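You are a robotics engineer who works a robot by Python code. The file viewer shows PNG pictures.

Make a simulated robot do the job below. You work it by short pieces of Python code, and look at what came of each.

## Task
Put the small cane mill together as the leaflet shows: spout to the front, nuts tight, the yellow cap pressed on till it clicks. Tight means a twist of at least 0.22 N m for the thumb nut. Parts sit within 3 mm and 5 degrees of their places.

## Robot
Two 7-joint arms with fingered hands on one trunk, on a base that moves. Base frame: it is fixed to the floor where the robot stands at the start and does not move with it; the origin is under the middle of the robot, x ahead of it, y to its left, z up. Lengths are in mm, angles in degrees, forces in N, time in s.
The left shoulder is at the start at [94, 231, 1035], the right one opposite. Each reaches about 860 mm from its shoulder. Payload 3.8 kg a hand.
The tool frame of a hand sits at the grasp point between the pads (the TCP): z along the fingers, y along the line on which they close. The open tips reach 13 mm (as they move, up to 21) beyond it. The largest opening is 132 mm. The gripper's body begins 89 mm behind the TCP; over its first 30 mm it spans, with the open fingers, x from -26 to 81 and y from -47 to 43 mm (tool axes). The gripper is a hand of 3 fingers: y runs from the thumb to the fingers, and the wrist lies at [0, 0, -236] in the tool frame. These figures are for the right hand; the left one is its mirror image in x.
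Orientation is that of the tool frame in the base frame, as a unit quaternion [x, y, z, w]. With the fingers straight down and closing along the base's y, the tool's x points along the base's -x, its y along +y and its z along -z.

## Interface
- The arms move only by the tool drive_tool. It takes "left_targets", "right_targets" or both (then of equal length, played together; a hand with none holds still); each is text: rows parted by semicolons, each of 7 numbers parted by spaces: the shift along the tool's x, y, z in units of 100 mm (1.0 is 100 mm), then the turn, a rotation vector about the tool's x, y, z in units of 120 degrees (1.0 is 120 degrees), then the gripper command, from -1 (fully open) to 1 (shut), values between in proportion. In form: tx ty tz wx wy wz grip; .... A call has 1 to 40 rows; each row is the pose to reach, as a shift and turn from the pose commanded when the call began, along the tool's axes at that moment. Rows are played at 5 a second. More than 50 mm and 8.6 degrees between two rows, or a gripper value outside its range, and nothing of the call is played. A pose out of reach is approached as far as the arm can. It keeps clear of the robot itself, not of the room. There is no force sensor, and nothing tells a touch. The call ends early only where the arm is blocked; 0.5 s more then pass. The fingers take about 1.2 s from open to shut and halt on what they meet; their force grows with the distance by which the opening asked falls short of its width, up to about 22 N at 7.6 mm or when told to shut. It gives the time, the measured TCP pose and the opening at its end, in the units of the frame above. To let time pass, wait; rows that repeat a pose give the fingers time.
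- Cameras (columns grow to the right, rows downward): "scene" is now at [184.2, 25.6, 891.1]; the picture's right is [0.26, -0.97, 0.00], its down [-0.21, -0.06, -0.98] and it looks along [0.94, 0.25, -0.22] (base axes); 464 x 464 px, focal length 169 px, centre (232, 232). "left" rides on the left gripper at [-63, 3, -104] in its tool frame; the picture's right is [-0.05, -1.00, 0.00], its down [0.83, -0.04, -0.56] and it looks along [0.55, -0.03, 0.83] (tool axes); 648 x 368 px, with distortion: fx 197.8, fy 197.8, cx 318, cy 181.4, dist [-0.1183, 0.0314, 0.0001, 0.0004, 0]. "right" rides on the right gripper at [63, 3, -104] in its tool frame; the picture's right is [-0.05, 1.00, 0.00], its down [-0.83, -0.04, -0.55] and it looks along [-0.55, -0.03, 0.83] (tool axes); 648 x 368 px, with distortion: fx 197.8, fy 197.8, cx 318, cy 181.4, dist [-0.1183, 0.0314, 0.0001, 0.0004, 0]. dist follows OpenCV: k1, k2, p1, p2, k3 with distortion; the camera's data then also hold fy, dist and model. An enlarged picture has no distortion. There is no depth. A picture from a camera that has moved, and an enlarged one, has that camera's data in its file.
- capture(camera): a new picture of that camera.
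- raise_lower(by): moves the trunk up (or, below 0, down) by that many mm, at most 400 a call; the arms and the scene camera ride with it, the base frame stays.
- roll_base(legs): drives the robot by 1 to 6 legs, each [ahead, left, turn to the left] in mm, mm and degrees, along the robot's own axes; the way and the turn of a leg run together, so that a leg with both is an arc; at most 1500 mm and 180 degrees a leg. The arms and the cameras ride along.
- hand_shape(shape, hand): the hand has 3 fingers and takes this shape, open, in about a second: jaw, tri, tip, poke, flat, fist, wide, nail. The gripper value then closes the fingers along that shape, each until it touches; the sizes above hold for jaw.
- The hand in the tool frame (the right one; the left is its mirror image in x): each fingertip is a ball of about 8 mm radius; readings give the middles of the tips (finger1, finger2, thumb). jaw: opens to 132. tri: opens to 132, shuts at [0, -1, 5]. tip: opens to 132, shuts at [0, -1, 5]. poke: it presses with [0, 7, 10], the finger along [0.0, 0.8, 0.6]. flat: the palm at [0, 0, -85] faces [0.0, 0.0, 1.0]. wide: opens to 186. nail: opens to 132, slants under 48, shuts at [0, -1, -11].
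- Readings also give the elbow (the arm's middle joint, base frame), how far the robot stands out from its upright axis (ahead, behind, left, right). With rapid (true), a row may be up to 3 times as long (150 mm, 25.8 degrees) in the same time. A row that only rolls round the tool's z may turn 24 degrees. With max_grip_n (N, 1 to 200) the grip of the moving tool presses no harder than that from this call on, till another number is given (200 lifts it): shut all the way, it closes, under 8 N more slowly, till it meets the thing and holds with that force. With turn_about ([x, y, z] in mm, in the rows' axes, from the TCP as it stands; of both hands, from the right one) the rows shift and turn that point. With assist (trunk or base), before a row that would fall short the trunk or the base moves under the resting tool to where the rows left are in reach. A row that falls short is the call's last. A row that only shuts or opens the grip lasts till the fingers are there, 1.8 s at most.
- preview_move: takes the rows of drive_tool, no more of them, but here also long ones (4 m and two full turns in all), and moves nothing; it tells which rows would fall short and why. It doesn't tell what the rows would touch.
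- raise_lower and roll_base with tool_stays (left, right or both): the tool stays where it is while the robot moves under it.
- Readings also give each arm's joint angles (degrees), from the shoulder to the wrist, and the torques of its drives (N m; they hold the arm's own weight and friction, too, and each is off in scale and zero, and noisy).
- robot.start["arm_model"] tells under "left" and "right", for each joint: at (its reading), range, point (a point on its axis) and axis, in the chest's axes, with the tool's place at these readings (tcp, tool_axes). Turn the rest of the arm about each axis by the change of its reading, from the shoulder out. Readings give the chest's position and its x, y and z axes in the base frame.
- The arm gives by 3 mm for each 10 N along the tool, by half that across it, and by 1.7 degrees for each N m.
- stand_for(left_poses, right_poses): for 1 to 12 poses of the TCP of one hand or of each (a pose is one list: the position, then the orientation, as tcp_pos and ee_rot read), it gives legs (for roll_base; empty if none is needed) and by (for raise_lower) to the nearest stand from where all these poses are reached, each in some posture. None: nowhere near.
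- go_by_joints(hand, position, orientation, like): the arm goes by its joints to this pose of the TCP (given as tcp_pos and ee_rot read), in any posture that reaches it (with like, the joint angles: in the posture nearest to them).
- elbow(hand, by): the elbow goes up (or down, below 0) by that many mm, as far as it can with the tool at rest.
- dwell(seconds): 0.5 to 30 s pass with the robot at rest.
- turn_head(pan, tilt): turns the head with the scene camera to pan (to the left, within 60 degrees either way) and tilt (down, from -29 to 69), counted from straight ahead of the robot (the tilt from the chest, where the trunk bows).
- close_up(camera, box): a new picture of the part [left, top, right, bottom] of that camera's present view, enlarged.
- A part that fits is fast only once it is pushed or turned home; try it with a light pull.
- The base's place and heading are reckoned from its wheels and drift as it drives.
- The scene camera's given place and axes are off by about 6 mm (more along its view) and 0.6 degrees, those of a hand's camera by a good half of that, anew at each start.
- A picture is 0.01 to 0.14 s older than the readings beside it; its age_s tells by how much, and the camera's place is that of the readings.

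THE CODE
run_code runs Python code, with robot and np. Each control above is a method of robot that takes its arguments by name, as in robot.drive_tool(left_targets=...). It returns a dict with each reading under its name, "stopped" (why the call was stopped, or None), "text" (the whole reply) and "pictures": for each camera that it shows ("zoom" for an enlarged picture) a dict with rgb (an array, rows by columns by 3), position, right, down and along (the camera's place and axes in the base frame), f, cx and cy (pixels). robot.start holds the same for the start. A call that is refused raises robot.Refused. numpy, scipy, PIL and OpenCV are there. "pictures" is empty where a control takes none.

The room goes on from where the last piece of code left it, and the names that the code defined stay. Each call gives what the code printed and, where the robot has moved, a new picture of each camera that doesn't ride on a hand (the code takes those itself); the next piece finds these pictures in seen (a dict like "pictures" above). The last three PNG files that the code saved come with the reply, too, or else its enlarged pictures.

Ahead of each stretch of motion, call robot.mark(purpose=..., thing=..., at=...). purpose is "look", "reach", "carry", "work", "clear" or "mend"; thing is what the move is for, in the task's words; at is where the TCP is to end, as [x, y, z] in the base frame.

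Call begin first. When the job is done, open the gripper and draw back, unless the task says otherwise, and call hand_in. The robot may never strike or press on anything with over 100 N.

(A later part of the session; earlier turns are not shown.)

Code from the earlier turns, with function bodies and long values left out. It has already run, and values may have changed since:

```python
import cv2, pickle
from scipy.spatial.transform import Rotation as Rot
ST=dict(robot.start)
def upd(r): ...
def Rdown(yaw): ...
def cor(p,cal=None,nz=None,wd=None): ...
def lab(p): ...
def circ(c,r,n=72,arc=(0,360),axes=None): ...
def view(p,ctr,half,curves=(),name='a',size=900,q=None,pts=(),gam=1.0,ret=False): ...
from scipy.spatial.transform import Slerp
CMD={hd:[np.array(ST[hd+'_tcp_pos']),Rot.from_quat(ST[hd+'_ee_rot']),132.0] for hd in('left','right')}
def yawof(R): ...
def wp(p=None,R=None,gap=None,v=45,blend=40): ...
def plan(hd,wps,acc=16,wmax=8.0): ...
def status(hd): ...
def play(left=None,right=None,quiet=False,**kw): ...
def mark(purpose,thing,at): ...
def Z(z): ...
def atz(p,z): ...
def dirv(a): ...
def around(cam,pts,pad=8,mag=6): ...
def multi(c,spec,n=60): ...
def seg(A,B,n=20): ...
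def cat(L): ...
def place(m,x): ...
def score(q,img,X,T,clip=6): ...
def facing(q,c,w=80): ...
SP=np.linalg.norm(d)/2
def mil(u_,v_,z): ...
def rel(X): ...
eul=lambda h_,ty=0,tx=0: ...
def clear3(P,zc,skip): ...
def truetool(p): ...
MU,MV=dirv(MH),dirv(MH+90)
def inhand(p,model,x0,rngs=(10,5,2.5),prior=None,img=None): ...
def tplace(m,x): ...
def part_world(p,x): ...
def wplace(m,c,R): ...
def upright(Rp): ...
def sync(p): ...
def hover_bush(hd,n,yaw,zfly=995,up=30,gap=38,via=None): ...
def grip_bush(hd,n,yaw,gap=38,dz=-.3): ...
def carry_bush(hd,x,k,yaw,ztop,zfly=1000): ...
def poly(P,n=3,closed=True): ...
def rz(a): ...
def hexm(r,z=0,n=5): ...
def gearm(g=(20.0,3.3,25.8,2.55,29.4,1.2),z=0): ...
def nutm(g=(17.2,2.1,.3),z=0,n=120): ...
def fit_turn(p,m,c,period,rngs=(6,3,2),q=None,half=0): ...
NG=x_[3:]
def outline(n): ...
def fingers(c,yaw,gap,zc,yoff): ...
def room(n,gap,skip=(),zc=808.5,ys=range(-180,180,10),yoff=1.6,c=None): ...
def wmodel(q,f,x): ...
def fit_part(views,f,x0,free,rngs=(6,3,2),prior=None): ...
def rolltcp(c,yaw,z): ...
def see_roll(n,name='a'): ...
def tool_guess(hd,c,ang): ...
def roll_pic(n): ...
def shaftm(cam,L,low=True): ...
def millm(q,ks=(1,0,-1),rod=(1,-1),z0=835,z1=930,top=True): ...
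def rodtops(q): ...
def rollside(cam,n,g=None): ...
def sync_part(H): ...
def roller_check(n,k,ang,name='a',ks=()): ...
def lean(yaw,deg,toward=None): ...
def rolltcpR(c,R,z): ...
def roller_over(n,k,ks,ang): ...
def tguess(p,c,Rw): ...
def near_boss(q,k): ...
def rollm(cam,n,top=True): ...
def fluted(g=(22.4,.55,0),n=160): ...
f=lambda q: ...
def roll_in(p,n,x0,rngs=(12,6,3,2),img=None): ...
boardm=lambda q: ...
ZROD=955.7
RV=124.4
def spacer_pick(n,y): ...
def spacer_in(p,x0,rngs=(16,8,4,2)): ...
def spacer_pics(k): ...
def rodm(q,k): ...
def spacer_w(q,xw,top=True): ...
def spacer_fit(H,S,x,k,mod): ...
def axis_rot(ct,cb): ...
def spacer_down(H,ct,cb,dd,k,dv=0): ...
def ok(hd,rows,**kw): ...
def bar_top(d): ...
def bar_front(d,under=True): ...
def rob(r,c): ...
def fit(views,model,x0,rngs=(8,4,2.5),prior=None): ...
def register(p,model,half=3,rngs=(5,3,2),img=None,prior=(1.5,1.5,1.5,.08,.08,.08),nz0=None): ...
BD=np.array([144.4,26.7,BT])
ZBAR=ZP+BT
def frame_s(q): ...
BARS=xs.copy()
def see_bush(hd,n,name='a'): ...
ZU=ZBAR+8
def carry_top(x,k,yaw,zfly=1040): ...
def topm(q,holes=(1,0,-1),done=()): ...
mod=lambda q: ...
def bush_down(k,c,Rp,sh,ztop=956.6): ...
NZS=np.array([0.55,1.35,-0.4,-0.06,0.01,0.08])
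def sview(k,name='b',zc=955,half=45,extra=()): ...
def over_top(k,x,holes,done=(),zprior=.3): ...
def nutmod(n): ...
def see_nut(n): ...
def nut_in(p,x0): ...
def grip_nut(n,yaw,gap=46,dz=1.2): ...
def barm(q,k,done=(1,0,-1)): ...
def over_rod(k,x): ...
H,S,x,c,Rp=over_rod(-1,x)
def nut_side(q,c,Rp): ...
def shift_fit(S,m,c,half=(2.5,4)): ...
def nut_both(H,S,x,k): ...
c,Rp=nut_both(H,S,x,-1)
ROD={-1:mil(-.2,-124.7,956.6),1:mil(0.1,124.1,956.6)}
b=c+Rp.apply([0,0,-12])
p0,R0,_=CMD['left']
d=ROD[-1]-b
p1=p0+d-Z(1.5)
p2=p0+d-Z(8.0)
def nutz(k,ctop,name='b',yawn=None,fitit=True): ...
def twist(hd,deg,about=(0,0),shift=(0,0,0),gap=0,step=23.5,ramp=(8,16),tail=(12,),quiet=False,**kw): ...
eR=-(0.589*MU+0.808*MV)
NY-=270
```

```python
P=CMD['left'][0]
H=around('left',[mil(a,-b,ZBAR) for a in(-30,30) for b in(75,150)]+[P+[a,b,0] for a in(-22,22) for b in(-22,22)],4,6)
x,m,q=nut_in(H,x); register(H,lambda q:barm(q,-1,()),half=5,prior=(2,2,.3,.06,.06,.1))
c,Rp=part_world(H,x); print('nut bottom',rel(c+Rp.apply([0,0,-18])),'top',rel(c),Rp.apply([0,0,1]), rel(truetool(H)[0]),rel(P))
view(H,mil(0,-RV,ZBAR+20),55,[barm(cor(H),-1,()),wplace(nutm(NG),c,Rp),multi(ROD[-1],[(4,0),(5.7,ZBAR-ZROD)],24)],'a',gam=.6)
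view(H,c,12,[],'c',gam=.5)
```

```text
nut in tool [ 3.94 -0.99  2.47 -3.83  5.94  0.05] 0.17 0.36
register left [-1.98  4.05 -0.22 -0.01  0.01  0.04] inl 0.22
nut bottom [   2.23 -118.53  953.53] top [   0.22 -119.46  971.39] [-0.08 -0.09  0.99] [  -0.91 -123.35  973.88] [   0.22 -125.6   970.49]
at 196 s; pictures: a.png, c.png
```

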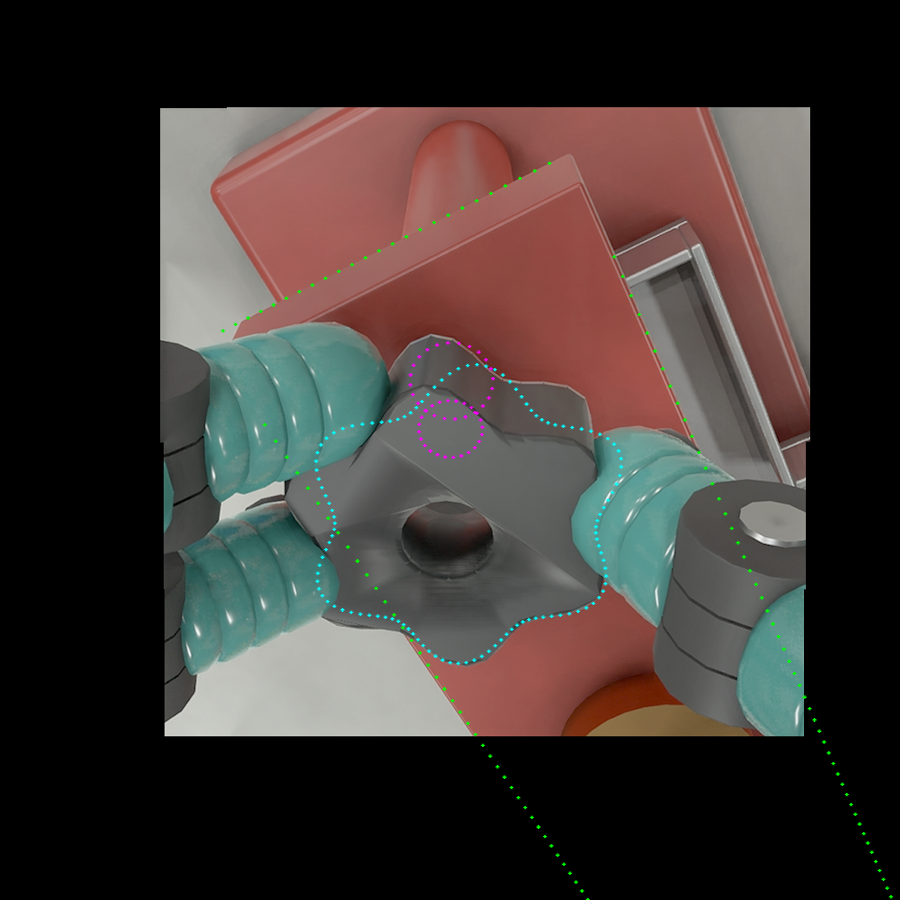

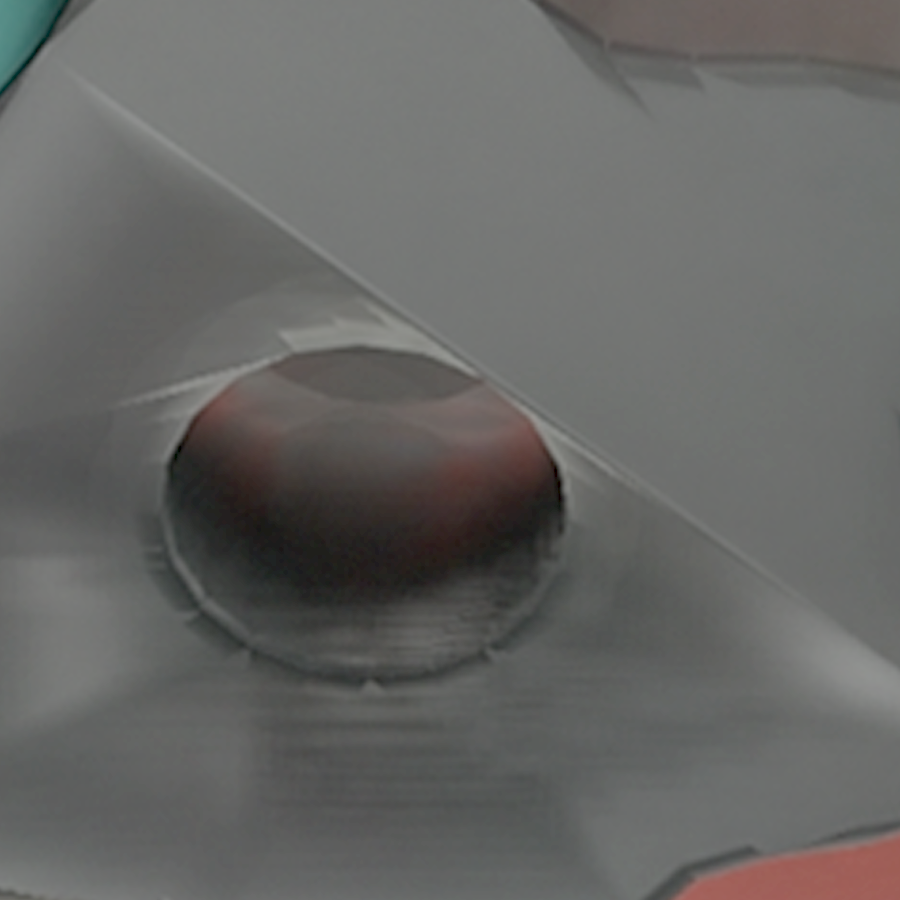

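```python
def nut_in2(p,x0,angs=range(-30,30,6)):
    m=cat([nutm(NG),multi([0,0,0],[(5.3,0)],40)]); best=None
    for a in angs:
        x,i,q=inhand(p,lambda q,x:tplace(m,x),[*x0[:5],a],(24,12,6,3),prior=[3,3,3,4,4,8])
        if best is None or i['inl']>best[1]['inl']: best=(x,i,q)
    x,i,q=best; print('nut in tool',x,i['inl'],i['med']); return x,tplace(m,x),q
x,m,q=nut_in2(H,[1.5,0,0,0,0])
def barend(q,k):
    L_,W_,T_=BD; out=[seg([s_*W_,k*L_,0],[s_*W_,k*60,0],50) for s_ in(1,-1)]+[seg([-W_,k*L_,0],[W_,k*L_,0],40)]
    cam=rel(q['position'])
    if k*cam[1]>L_: out+=[seg([-W_,k*L_,-T_],[W_,k*L_,-T_],40)]
    for s_ in(1,-1):
        if s_*cam[0]>W_: out+=[seg([s_*W_,k*L_,-T_],[s_*W_,k*60,-T_],50)]
    return cat([place(cat(out),BARS),multi(mil(0,k*SP-.4,ZU),[(16.47,0)])])
register(H,lambda q:barend(q,-1),half=2.5,prior=(2,2,.5,.06,.06,.1))
c,Rp=part_world(H,x); print('nut bottom',rel(c+Rp.apply([0,0,-18])),'top',rel(c),Rp.apply([0,0,1]), rel(truetool(H)[0]),rel(P))
view(H,mil(0,-RV,ZBAR+20),55,[barend(cor(H),-1),wplace(nutm(NG),c,Rp),multi(ROD[-1],[(4,0),(5.7,ZBAR-ZROD)],24)],'a',gam=.6)
S=around('scene',[mil(a,-RV+j,zz) for j in(-32,32) for zz in(920,990) for a in(-20,20)],4)
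register(S,lambda q:place(bar_front(BD,False),BARS),half=0,rngs=(6,3,2),prior=(.5,.5,1,.03,.03,.03),nz0=NZS)
view(S,mil(0,-RV,ZROD+5),35,[wplace(cat([nutm(NG),nutm(NG,-13),multi([0,0,0],[(11,-18)])]),c,Rp),multi(ROD[-1],[(4,0)]),place(bar_front(BD,False),BARS)],'b',gam=.7)
```

```text
nut in tool [ 0.17  1.07 -6.54 -0.99 -6.6  -7.67] 0.33 0.55
register left [-0.85  0.33 -0.35  0.01 -0.02 -0.02] inl 0.44
nut bottom [  -0.88 -129.62  962.44] top [  -0.16 -127.6   980.31] [-0.01  0.12  0.99] [  -1.15 -127.24  973.77] [   0.22 -125.6   970.49]
register scene [ 0.39  1.09  0.02 -0.06  0.01  0.07] inl 0.2
at 196 s; pictures: a.png, b.png
```

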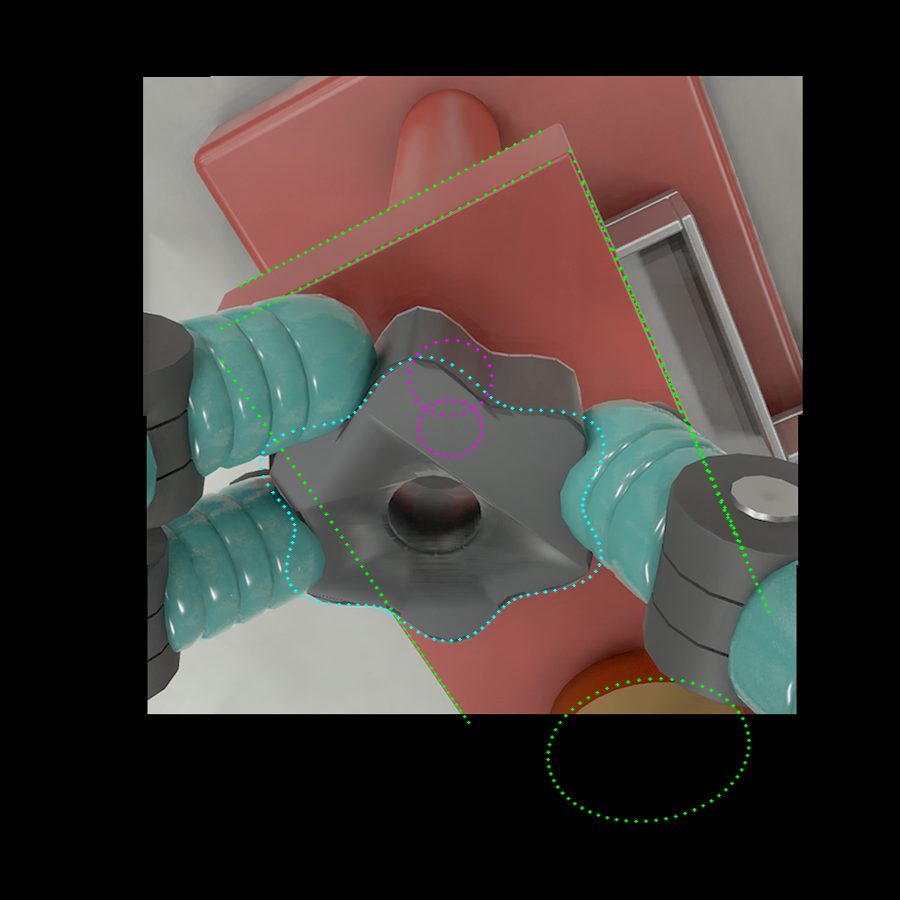

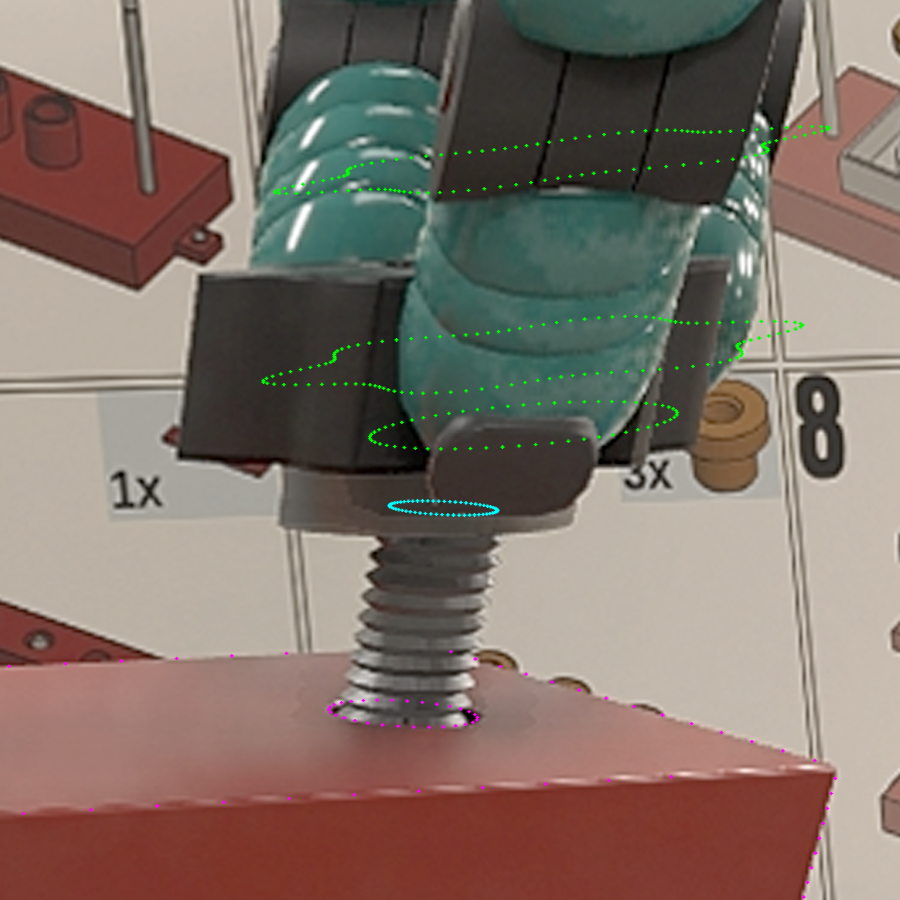

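```python
def tealmask(p,grow=5):
    r,g,b=[p['rgb'][...,i].astype(int) for i in range(3)]; m=((g-r>14)&(b-r>8)).astype(np.uint8)
    m=cv2.morphologyEx(m,cv2.MORPH_OPEN,np.ones((3,3),np.uint8)); m=cv2.morphologyEx(m,cv2.MORPH_CLOSE,np.ones((15,15),np.uint8)); m=cv2.dilate(m,np.ones((2*grow+1,)*2,np.uint8))
    def f(o):
        i=np.clip(o.astype(int),0,[m.shape[1]-1,m.shape[0]-1]); return m[i[:,1],i[:,0]]==0
    return f
def nut_vis(cam):
    """nut edges (own frame) seen from the camera place cam (own frame)"""
    X,T=nutm(NG); N=np.stack([T[:,1],-T[:,0],0*T[:,0]],1); d=cam-X; d[:,2]=0; d/=np.linalg.norm(d,axis=1,keepdims=True); fr=(N*d).sum(1); a=np.degrees(np.arctan2(cam[1],cam[0]))
    el=np.degrees(np.arctan2(cam[2],np.hypot(*cam[:2])))
    near=(fr>.3)&((X*d).sum(1)>0)
    if el>25: return cat([(X,T),(X[near]+Z(-13),T[near]),multi([0,0,0],[(5.3,0)],40)])
    e=dirv(a+90); s=X@e; out=[(X[near],T[near]),(X[near]+Z(-13),T[near]),circ(Z(-18),11,30,arc=(a-70,a+70))]+[seg(X[j],X[j]+Z(-13),16) for j in(s.argmax(),s.argmin())]+[seg(e*11*sg+Z(-17.8),e*11*sg+Z(-14),8) for sg in(1,-1)]
    return cat(out)
def pose6(z): return np.array(z[:3]),Rot.from_rotvec([z[4],z[5],0],degrees=True)*rz(z[3])
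def fit2(ps,vis,z0,rngs=(14,8,4,2.5),prior=(3,3,3,8,4,4)):
    z=np.array(z0,float); views=[(cor(p),lab(p),tealmask(p)) for p in ps]
    for rg in rngs:
        c_,R_=pose6(z); ms=[vis(R_.inv().apply(v[0]['position']-c_)) for v in views]
        z,i=fit(views,lambda z,j:wplace(ms[j],*pose6(z)),z,(rg,),prior=prior)
    return z,i,[wplace(m,*pose6(z)) for m in ms]
best=None
for a in (0,8,16,24):
    z,i,ms=fit2([H,S],nut_vis,[*mil(0.5,-125,973.5),NY+a,0,0]); print(a,rel(z[:3]),z[3]-NY,z[4:],i['inl'])
    if best is None or i['inl']>best[1]['inl']: best=(z,i,ms)
z,i,ms=best; c,Rp=pose6(z); print('bottom',rel(c+Rp.apply([0,0,-18])),'top',rel(c),'axis',Rp.apply([0,0,1])@np.array([MU,MV]).T)
view(H,c,35,[ms[0]],'a',gam=.6); view(S,mil(0,-RV,ZROD+5),35,[ms[1],multi(ROD[-1],[(4,0)])],'b',gam=.7)
```

```text
0 [   2.28 -123.8   973.42] 8.594221432254002 [-2.04  1.62] 0.43
8 [   2.29 -123.79  973.41] 8.809102109165565 [-2.09  1.71] 0.44
16 [   2.28 -123.8   973.41] 8.807913107536876 [-2.05  1.7 ] 0.45
24 [   2.18 -123.87  973.36] 10.111738013356629 [-2.29  2.04] 0.35
bottom [   1.55 -124.2   955.43] top [   2.28 -123.8   973.41] axis [0.04 0.02]
at 196 s; pictures: a.png, b.png
```

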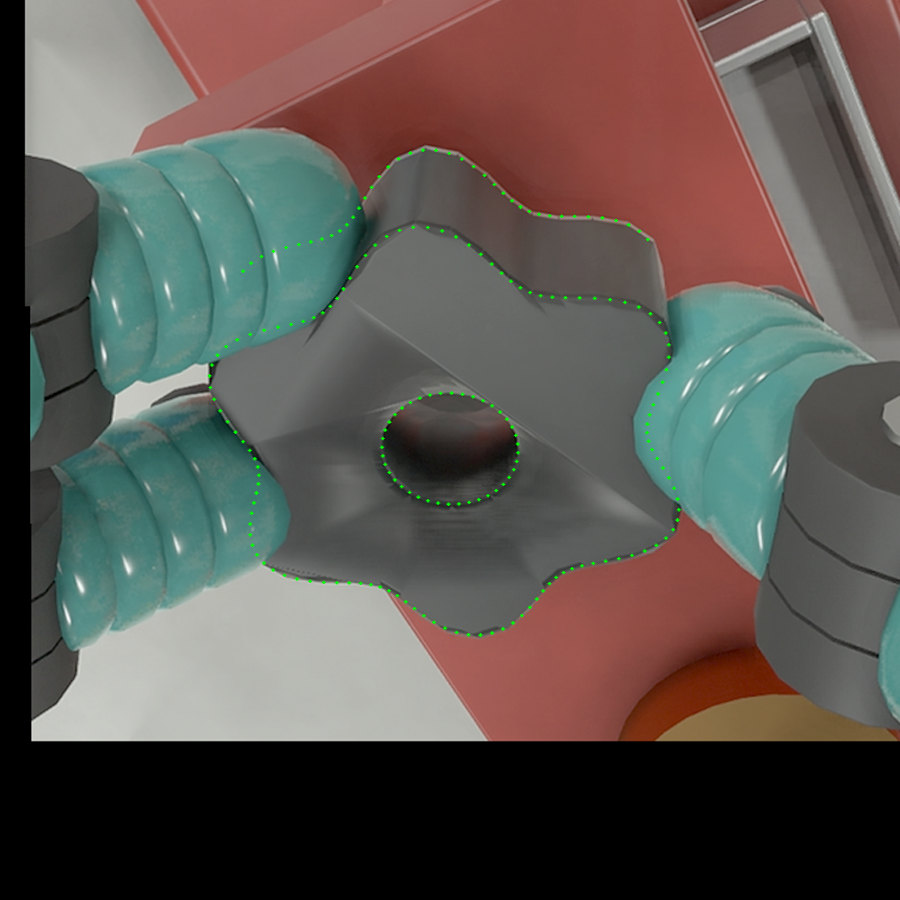

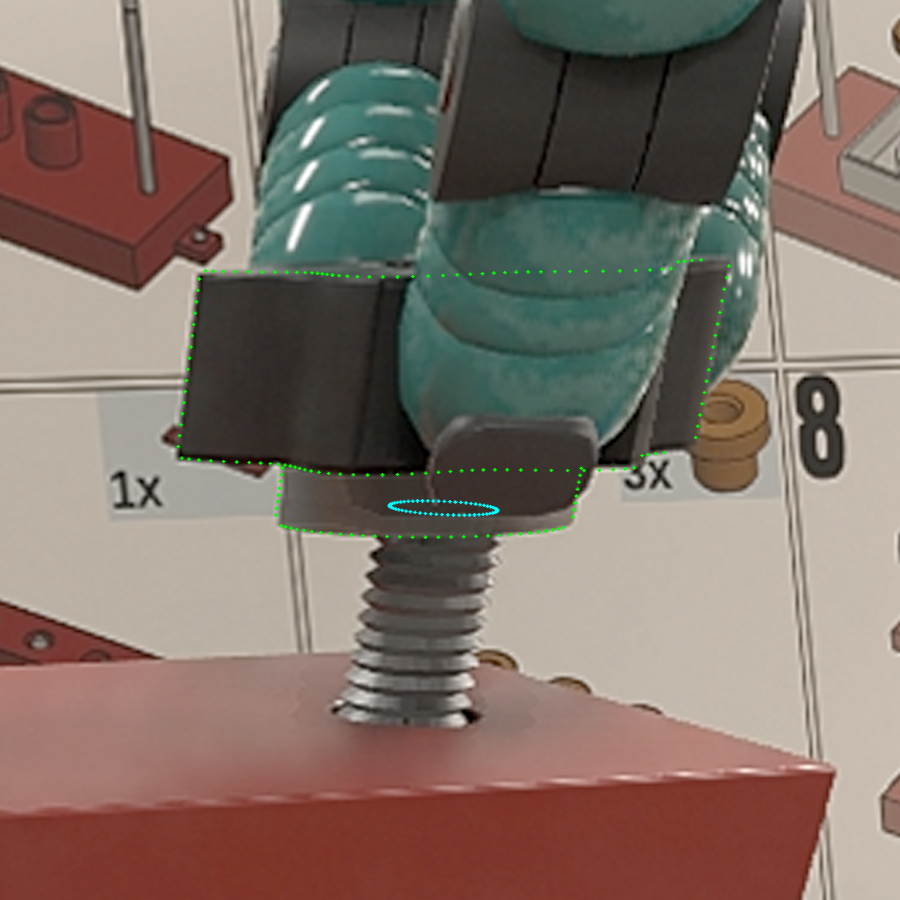

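```python
b=c+Rp.apply([0,0,-18]); dR=upright(Rp)*Rp.inv(); p0,R0,_=CMD['left']; bb=b-Z(3)
p1=bb+dR.apply(p0-bb)-2.4*MU-1.1*MV+Z(.8); R1=dR*R0
mark('mend','thumb nut',p1-Z(2))
play(left=plan('left',[wp(p1,R1,0,v=1.3,blend=.3),wp(p1-Z(2),R1,0,v=2)]))
def look_nut(k,z0,show=True,mag=6):
    P=CMD['left'][0]
    H=around('left',[mil(a,k*b,ZBAR) for a in(-30,30) for b in(75,150)]+[P+[a,b,0] for a in(-22,22) for b in(-22,22)],4,mag)
    register(H,lambda q:barend(q,k),half=2.5,prior=(2,2,.5,.06,.06,.1))
    S=around('scene',[mil(a,k*RV+j,zz) for j in(-32,32) for zz in(920,990) for a in(-20,20)],4)
    register(S,lambda q:place(bar_front(BD,False),BARS),half=0,rngs=(6,3,2),prior=(.5,.5,1,.03,.03,.03),nz0=NZS)
    best=None
    for dz in(0,-2,2):
        for a in(0,-10,10):
            z,i,ms=fit2([H,S],nut_vis,np.array(z0)+[0,0,dz,a,0,0])
            if best is None or i['inl']>best[1]['inl']: best=(z,i,ms)
    z,i,ms=best; c,Rp=pose6(z); print('bottom',rel(c+Rp.apply([0,0,-18])),'top',rel(c),'axis',Rp.apply([0,0,1])@np.array([MU,MV]).T,'turn',z[3],i['inl'],'tool',rel(truetool(H)[0]),'cmd',rel(P))
    view(H,c,35,[ms[0]],'a',gam=.6); view(S,mil(0,k*RV,ZROD+3),35,[ms[1],multi(ROD[k],[(4,0)])],'b',gam=.7); return H,S,z
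H,S,z=look_nut(-1,[*atz(ROD[-1],971.5),z[3],0,0])
```

```text
left t=197.1 meas [ 698.1 -310.9  971.5] yaw -97.92 tilt [1.85 2.06] | meas-cmd [-0.48 -3.46  2.32] rot [-0.01 -0.16 -0.15] gap 26.3 tips [[-12.2, 16.4, 4.3], [11.3, 21.1, 4.6], [-0.4, -19.9, 2.7]]
   q [128.9, 4.7, -82.6, 56.7, -74.5, 87.6, -132.2] tq [14.7, 6.58, 4.73, -0.43, 0.14, -0.09, 0.13]
register left [ 0.73  0.48 -0.58 -0.03  0.01 -0.04] inl 0.4
register scene [ 0.4   1.06 -0.01 -0.06  0.01  0.07] inl 0.18
bottom [  -0.51 -125.04  953.18] top [  -0.41 -125.26  971.18] axis [ 0.01 -0.01] turn -88.02355266943125 0.44 tool [  -3.58 -128.06  970.25] cmd [  -2.92 -127.1   969.18]
at 197 s; pictures: scene, a.png, b.png
```

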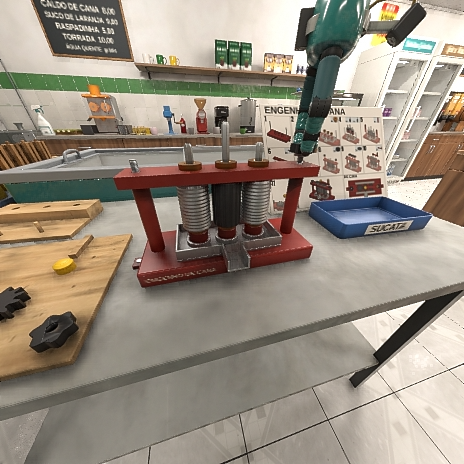

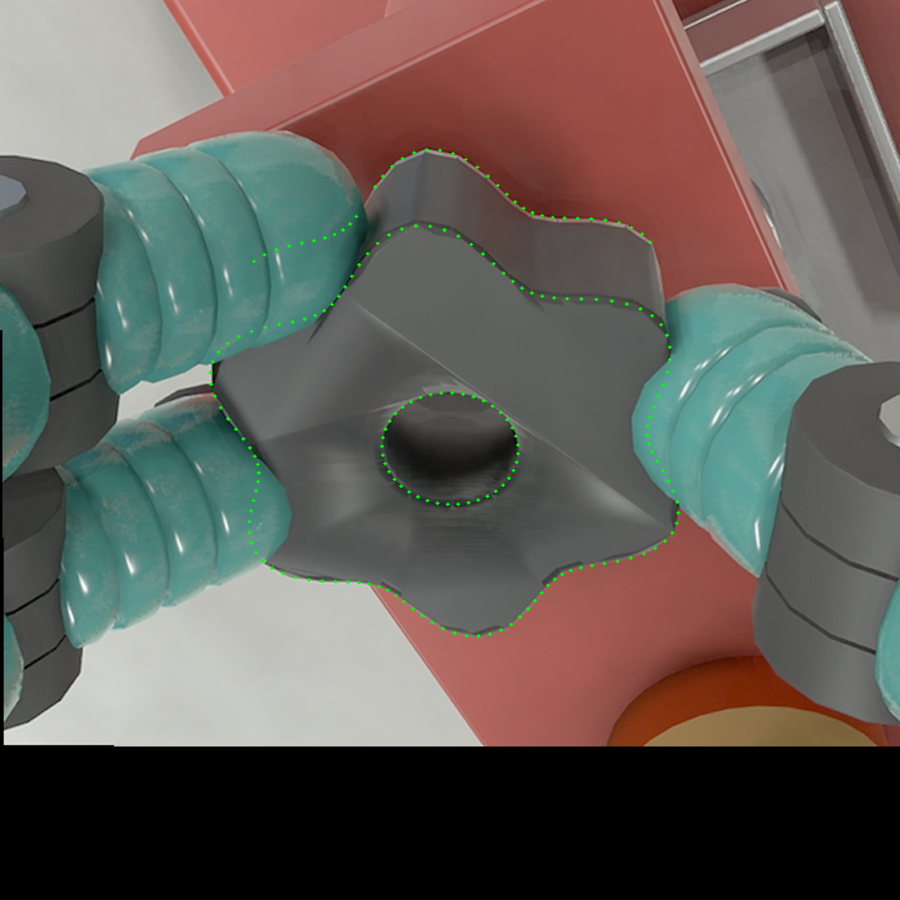

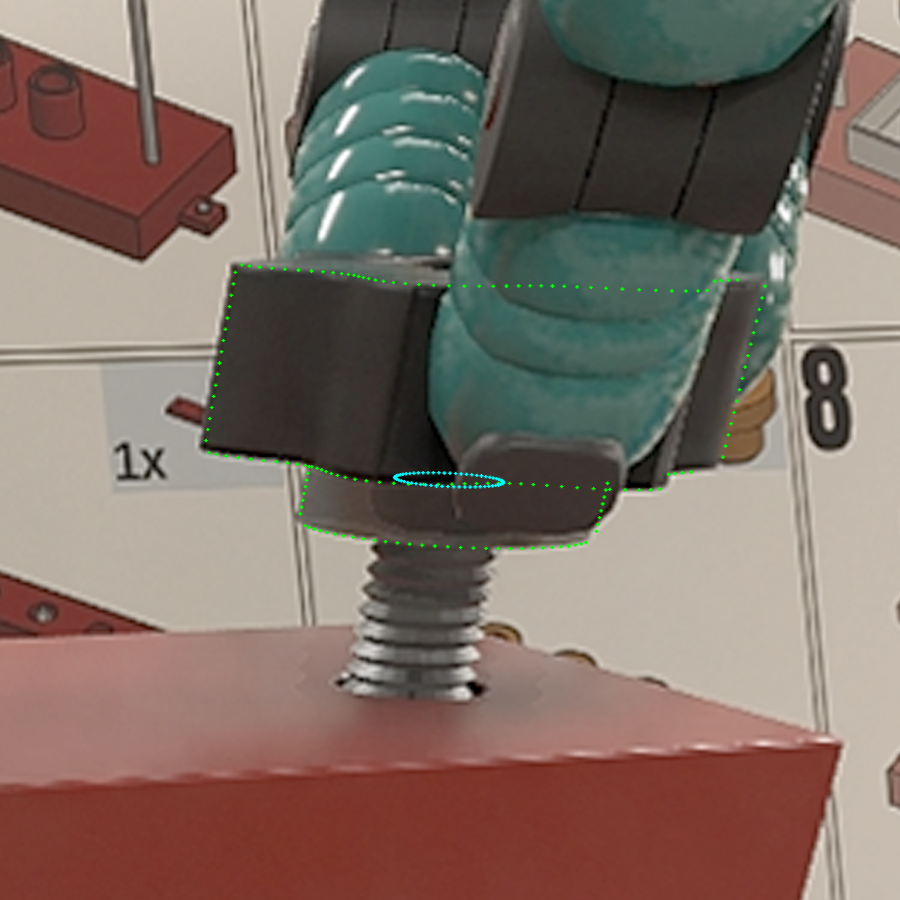

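```python
p0,R0,_=CMD['left']; p1=p0+.4*MU+.6*MV-Z(3); mark('carry','thumb nut',p1)
play(left=plan('left',[wp(p1,R0,0,v=2)]))
H,S,z=look_nut(-1,z-[0,0,1.5,0,0,0],mag=4)
```

```text
left t=197.9 meas [ 698.9 -309.2  968.6] yaw -97.92 tilt [1.92 1.98] | meas-cmd [ 0.17 -2.47  2.42] rot [-0.09 -0.23 -0.15] gap 26.3 tips [[-12.2, 16.4, 4.3], [11.3, 21.1, 4.6], [-0.4, -19.9, 2.7]]
   q [128.6, 4.8, -82.7, 57.1, -74.7, 87.3, -132.0] tq [14.75, 6.77, 4.01, -0.83, 0.09, 0.13, 0.07]
register left [ 0.51  1.08 -0.42 -0.    0.01 -0.02] inl 0.44
register scene [ 0.41  1.07 -0.01 -0.06  0.01  0.07] inl 0.18
bottom [  -0.24 -124.68  950.2 ] top [  -0.03 -124.73  968.2 ] axis [ 0.01 -0.  ] turn -87.80451389026868 0.52 tool [  -3.24 -127.62  967.45] cmd [  -2.52 -126.5   966.18]
at 198 s; pictures: scene, a.png, b.png
```

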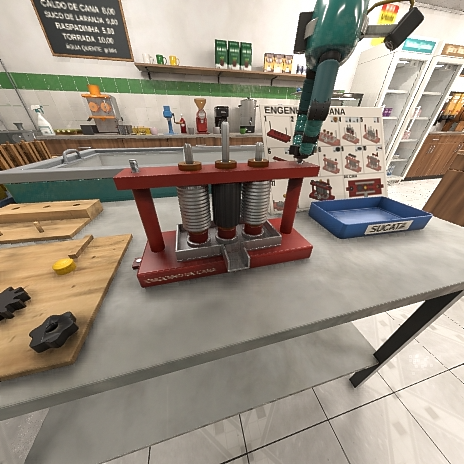

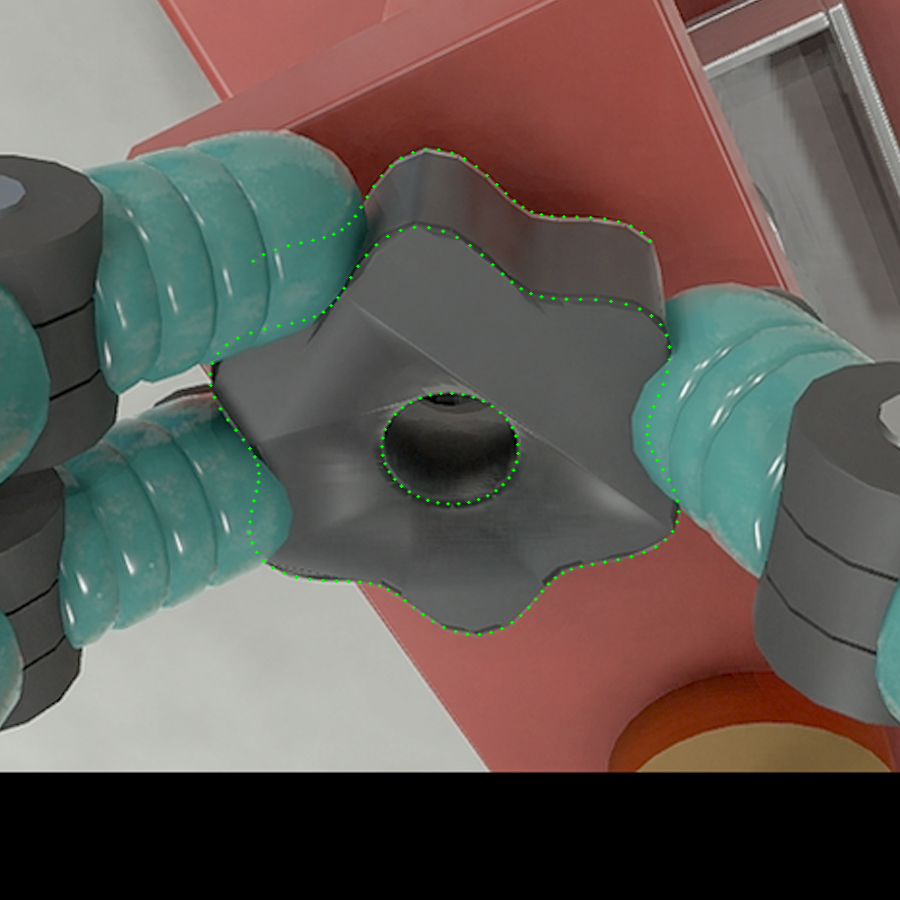

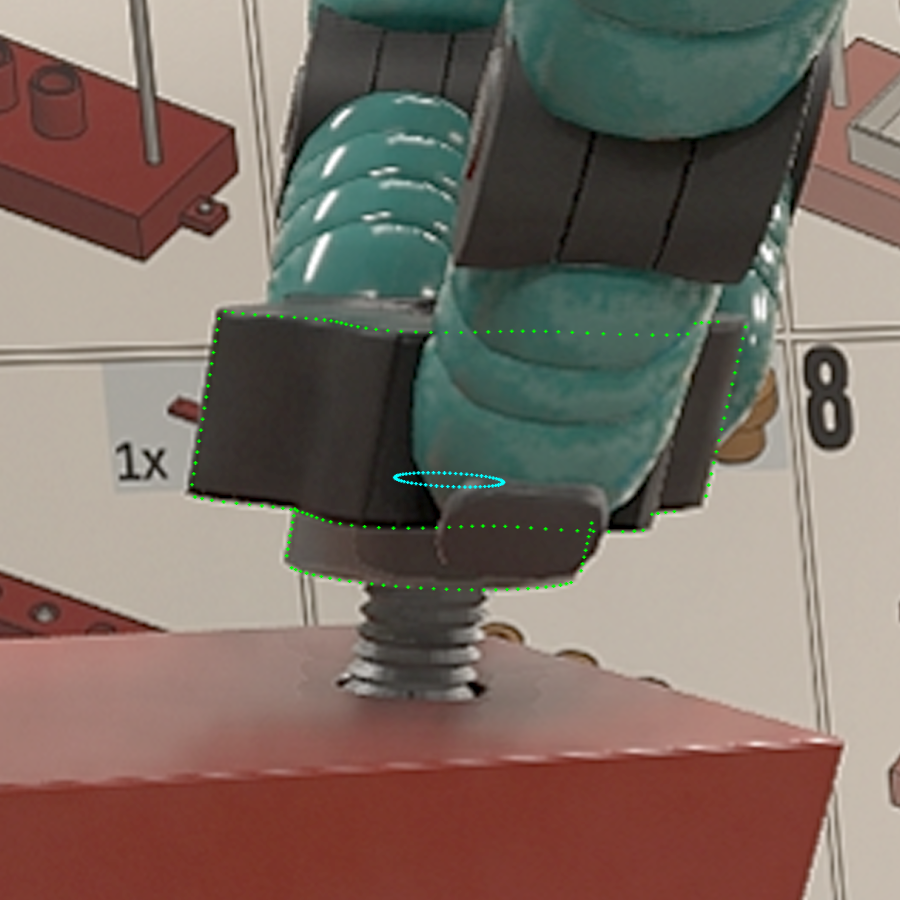

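```python
sync(H); p0,R0,_=CMD['left']; y0=yawof(R0)
mark('work','thumb nut',atz(ROD[-1],966))
play(left=[(p0,R0,50),(p0*.4+.6*atz(ROD[-1],p0[2]),Slerp([0,1],Rot.concatenate([R0,Rdown(y0+3)]))(.6),50),(atz(ROD[-1],p0[2]),Rdown(y0+8),50)],quiet=True)
twist('left',-(182.2-(y0+8)),gap=50,ramp=(16,))
H,S,z=look_nut(-1,[*atz(ROD[-1],963),z[3],0,0],mag=4)
```

```text
sync left [-0.24 -1.31  1.27] [-0.08 -0.08 -0.19] -> [-0.01 -0.   -0.01]
left t=202.7 meas [ 699.4 -305.8  969.2] yaw -177.71 tilt [0.11 0.12] | meas-cmd [-0.8  -1.61  1.75] rot [ 0.12 -0.11  0.09] gap 50.2 tips [[-12.5, 33.4, 6.4], [12.2, 32.6, 5.1], [0.3, -33.7, 3.5]]
   q [145.3, 3.5, -113.0, 56.2, -37.7, 72.0, 135.7] tq [14.5, 8.94, 2.74, -3.44, 0.11, -0.09, 0.05]
register left [-0.25  0.72  0.19 -0.01  0.    0.07] inl 0.44
register scene [ 0.37  1.09 -0.01 -0.06  0.01  0.07] inl 0.18
bottom [   0.13 -125.05  947.43] top [   0.15 -125.07  965.43] axis [ 0. -0.] turn -81.18261044056315 0.8 tool [  -1.83 -124.59  967.78] cmd [  -0.2  -124.7   967.45]
at 203 s; pictures: scene, a.png, b.png
```

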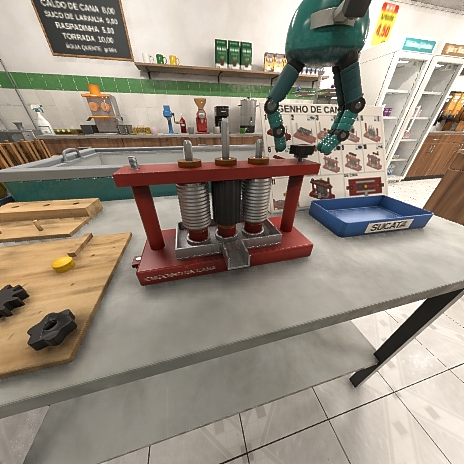

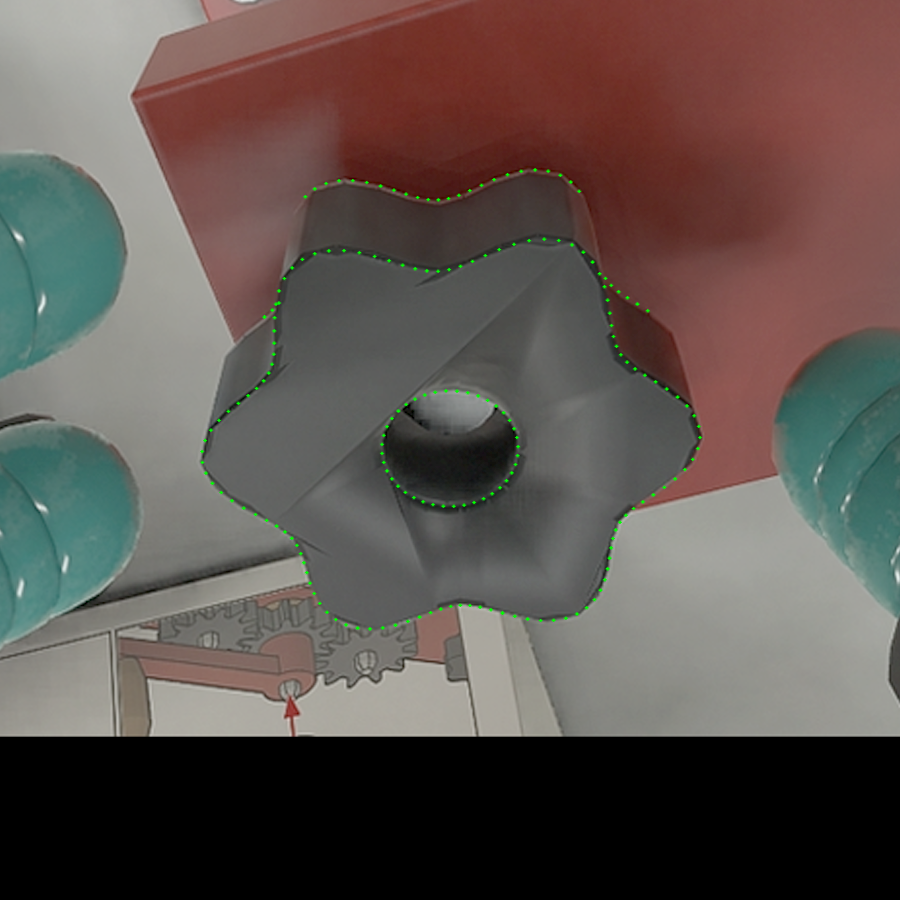

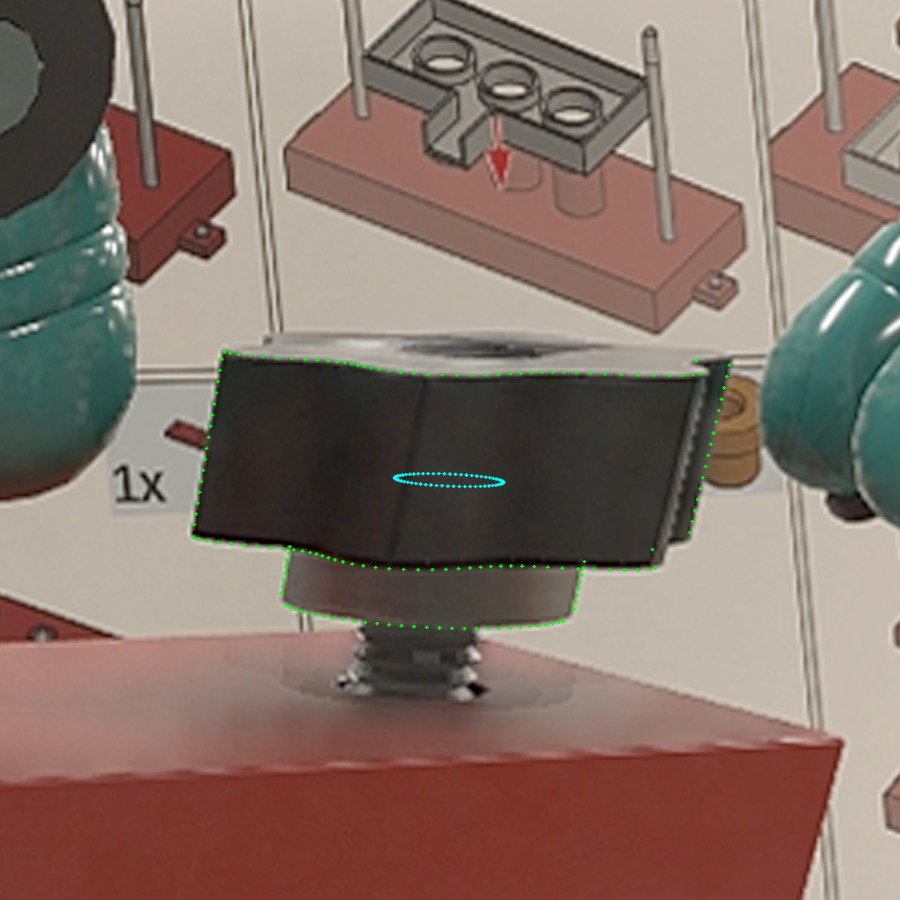

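```python
p0,R0,_=CMD['left']; p1=p0+1.5*MU-.4*MV-Z(1.6)
ROD[-1]=mil(0.1,-125.0,956.6)
mark('work','thumb nut',p1)
play(left=[(p1,Rdown(188.8),44),(p1,Rdown(188.8),0)])
twist('left',300,shift=-Z(.6))
H,S,z=look_nut(-1,[*atz(ROD[-1],963.5),z[3]-300,0,0],mag=4)
```

```text
left t=204.4 meas [ 701.4 -306.5  966.1] yaw -171.40 tilt [0.11 0.12] | meas-cmd [-0.34 -2.5   0.25] rot [ 0.12 -0.11 -0.2 ] gap 28.1 tips [[-12.5, 17.6, 4.7], [12.5, 18.8, 4.4], [-0.2, -25.6, 3.6]]
   q [145.4, 2.8, -114.0, 55.4, -36.6, 71.9, 141.3] tq [14.25, 8.97, 2.44, -3.34, -0.01, -0.13, 0.06]
left t=207.8 meas [ 700.3 -304.8  964.8] yaw -111.44 tilt [ 0.03 -0.25] | meas-cmd [-1.44 -0.8  -0.45] rot [-0.25 -0.03 -0.24] gap 27.5 tips [[-12.5, 17.6, 4.7], [12.2, 18.3, 5.0], [-0.6, -25.1, 3.5]]
   q [127.4, 5.6, -81.0, 56.0, -74.3, 87.8, -147.3] tq [15.82, 8.16, 5.08, -0.99, -0.23, 0.39, 0.01]
register left [-0.59  0.28 -0.77 -0.02  0.02  0.04] inl 0.49
register scene [ 0.37  1.01  0.02 -0.06  0.01  0.07] inl 0.19
bottom [   0.2  -125.32  946.14] top [   0.27 -125.26  964.14] axis [0. 0.] turn -380.64372210273365 0.57 tool [   0.63 -125.65  964.48] cmd [   1.3  -125.1   965.25]
at 208 s; pictures: scene, a.png, b.png
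```

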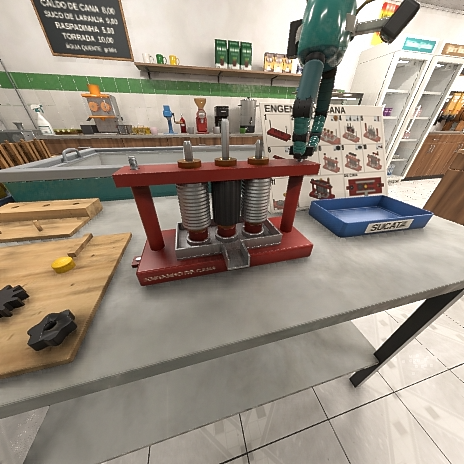

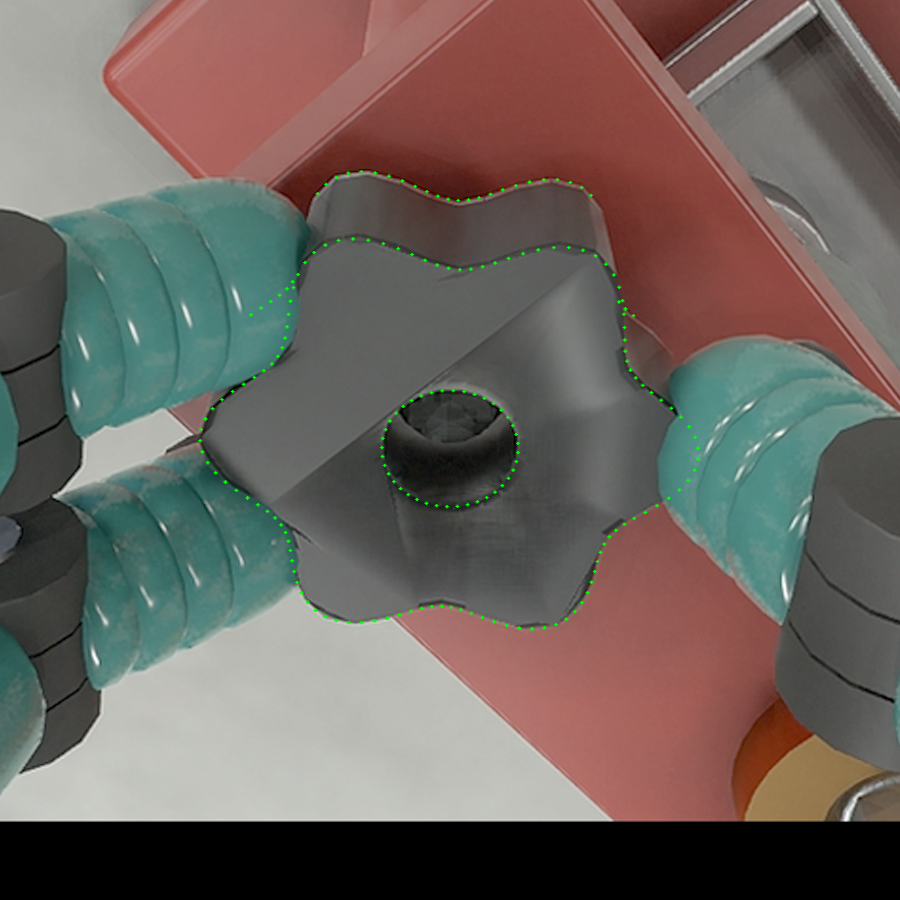

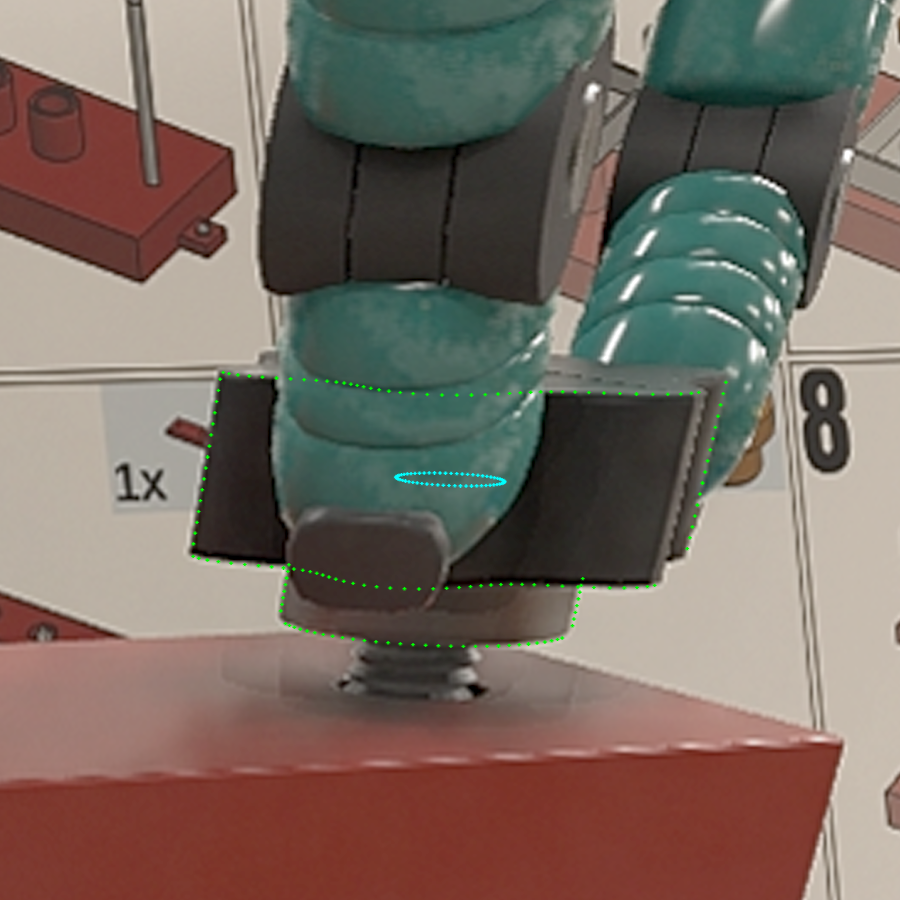

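```python
def rollsteps(A,ramp=(8,16),tail=(12,),step=23.5):
    rest=A-sum(ramp)-sum(tail); n=int(np.ceil(rest/step)); return np.cumsum(list(ramp)+[rest/n]*n+list(tail))
def cycle(back,fwd,dz=-1.25,gap=48,dxy=Z(0)):
    p,R,_=CMD['left']; rows=[(p,R,gap)]; p=p+Z(dz)+dxy
    rows+=[(p,rz(a)*R,gap) for a in rollsteps(back)]; R=rows[-1][1]; rows+=[(p,R,0)]
    if fwd: rows+=[(p,rz(-a)*R,0) for a in rollsteps(fwd)]
    play(left=rows)
def nut_height(k,zg,name='b'):
    S=around('scene',[mil(a,k*RV+j,zz) for j in(-28,28) for zz in(925,975) for a in(-15,15)],4)
    register(S,lambda q:place(bar_front(BD,False),BARS),half=0,rngs=(6,3,2),prior=(.5,.5,1,.03,.03,.03),nz0=NZS); q=cor(S)
    b=atz(ROD[k],zg); a=facing(q,b,0)[0]; m=circ(b,11,40,arc=(a-70,a+70))
    zz,i=fit([(q,lab(S),tealmask(S))],lambda z,i:(m[0]+Z(z[0]),m[1]),[0.],(8,4,2.5)); print('hub bottom',zg+zz[0],i['inl'])
    view(S,mil(0,k*RV,950),25,[(m[0]+Z(zz[0]),m[1]),place(bar_front(BD,False),BARS)],name,gam=.7); return zg+zz[0]
zb=946.14
for j in range(3):
    mark('work','thumb nut',CMD['left'][0]-Z(1.25))
    cycle(300,300,dxy=(-.4*MU if j==0 else Z(0))); zb=nut_height(-1,zb-1.25)
    if ST['left_joint torques'][6]<-.15 or abs(zb-(946.14-1.25*(j+1)))>.6: break
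```

```text
left t=216.7 meas [ 701.5 -306.8  963.8] yaw -111.44 tilt [0.41 0.  ] | meas-cmd [ 0.13 -2.65 -0.2 ] rot [ 0.01 -0.41 -0.24] gap 28.3 tips [[-12.3, 19.1, 4.9], [12.6, 18.2, 3.5], [0.3, -23.7, 3.0]]
   q [126.6, 5.2, -81.2, 55.8, -74.9, 87.6, -147.3] tq [16.34, 6.38, 5.82, 0.06, 0.64, 0.19, 0.1]
register scene [ 0.41  1.04  0.02 -0.06  0.01  0.07] inl 0.17
hub bottom 945.0717357313353 0.72
left t=226.5 meas [ 700.3 -306.1  963. ] yaw -111.19 tilt [ 0.26 -0.38] | meas-cmd [-1.07 -1.95  0.25] rot [-0.38 -0.26  0.01] gap 25.9 tips [[-11.6, 19.8, 4.8], [11.6, 18.8, 4.9], [0.3, -23.6, 3.8]]
   q [125.9, 5.3, -80.7, 56.0, -75.3, 87.6, -147.1] tq [17.94, 7.37, 6.18, -1.41, 0.12, -0.06, 0.07]
register scene [ 0.43  1.05  0.01 -0.06  0.01  0.07] inl 0.18
hub bottom 943.8607966773143 0.68
left t=235.2 meas [ 700.7 -305.5  961.5] yaw -111.51 tilt [0. 0.] | meas-cmd [-0.67 -1.35 -0.  ] rot [ 0.    0.   -0.31] gap 25.9 tips [[-12.1, 21.0, 4.8], [11.9, 19.6, 5.1], [0.5, -22.4, 3.4]]
   q [125.2, 4.8, -79.7, 55.5, -76.6, 88.6, -147.4] tq [16.91, 5.68, 6.19, -0.87, 0.16, -0.66, -0.01]
register scene [ 0.42  1.07 -0.03 -0.06  0.01  0.07] inl 0.17
hub bottom 942.5188012827551 0.97
at 235 s; pictures: scene, b.png
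```

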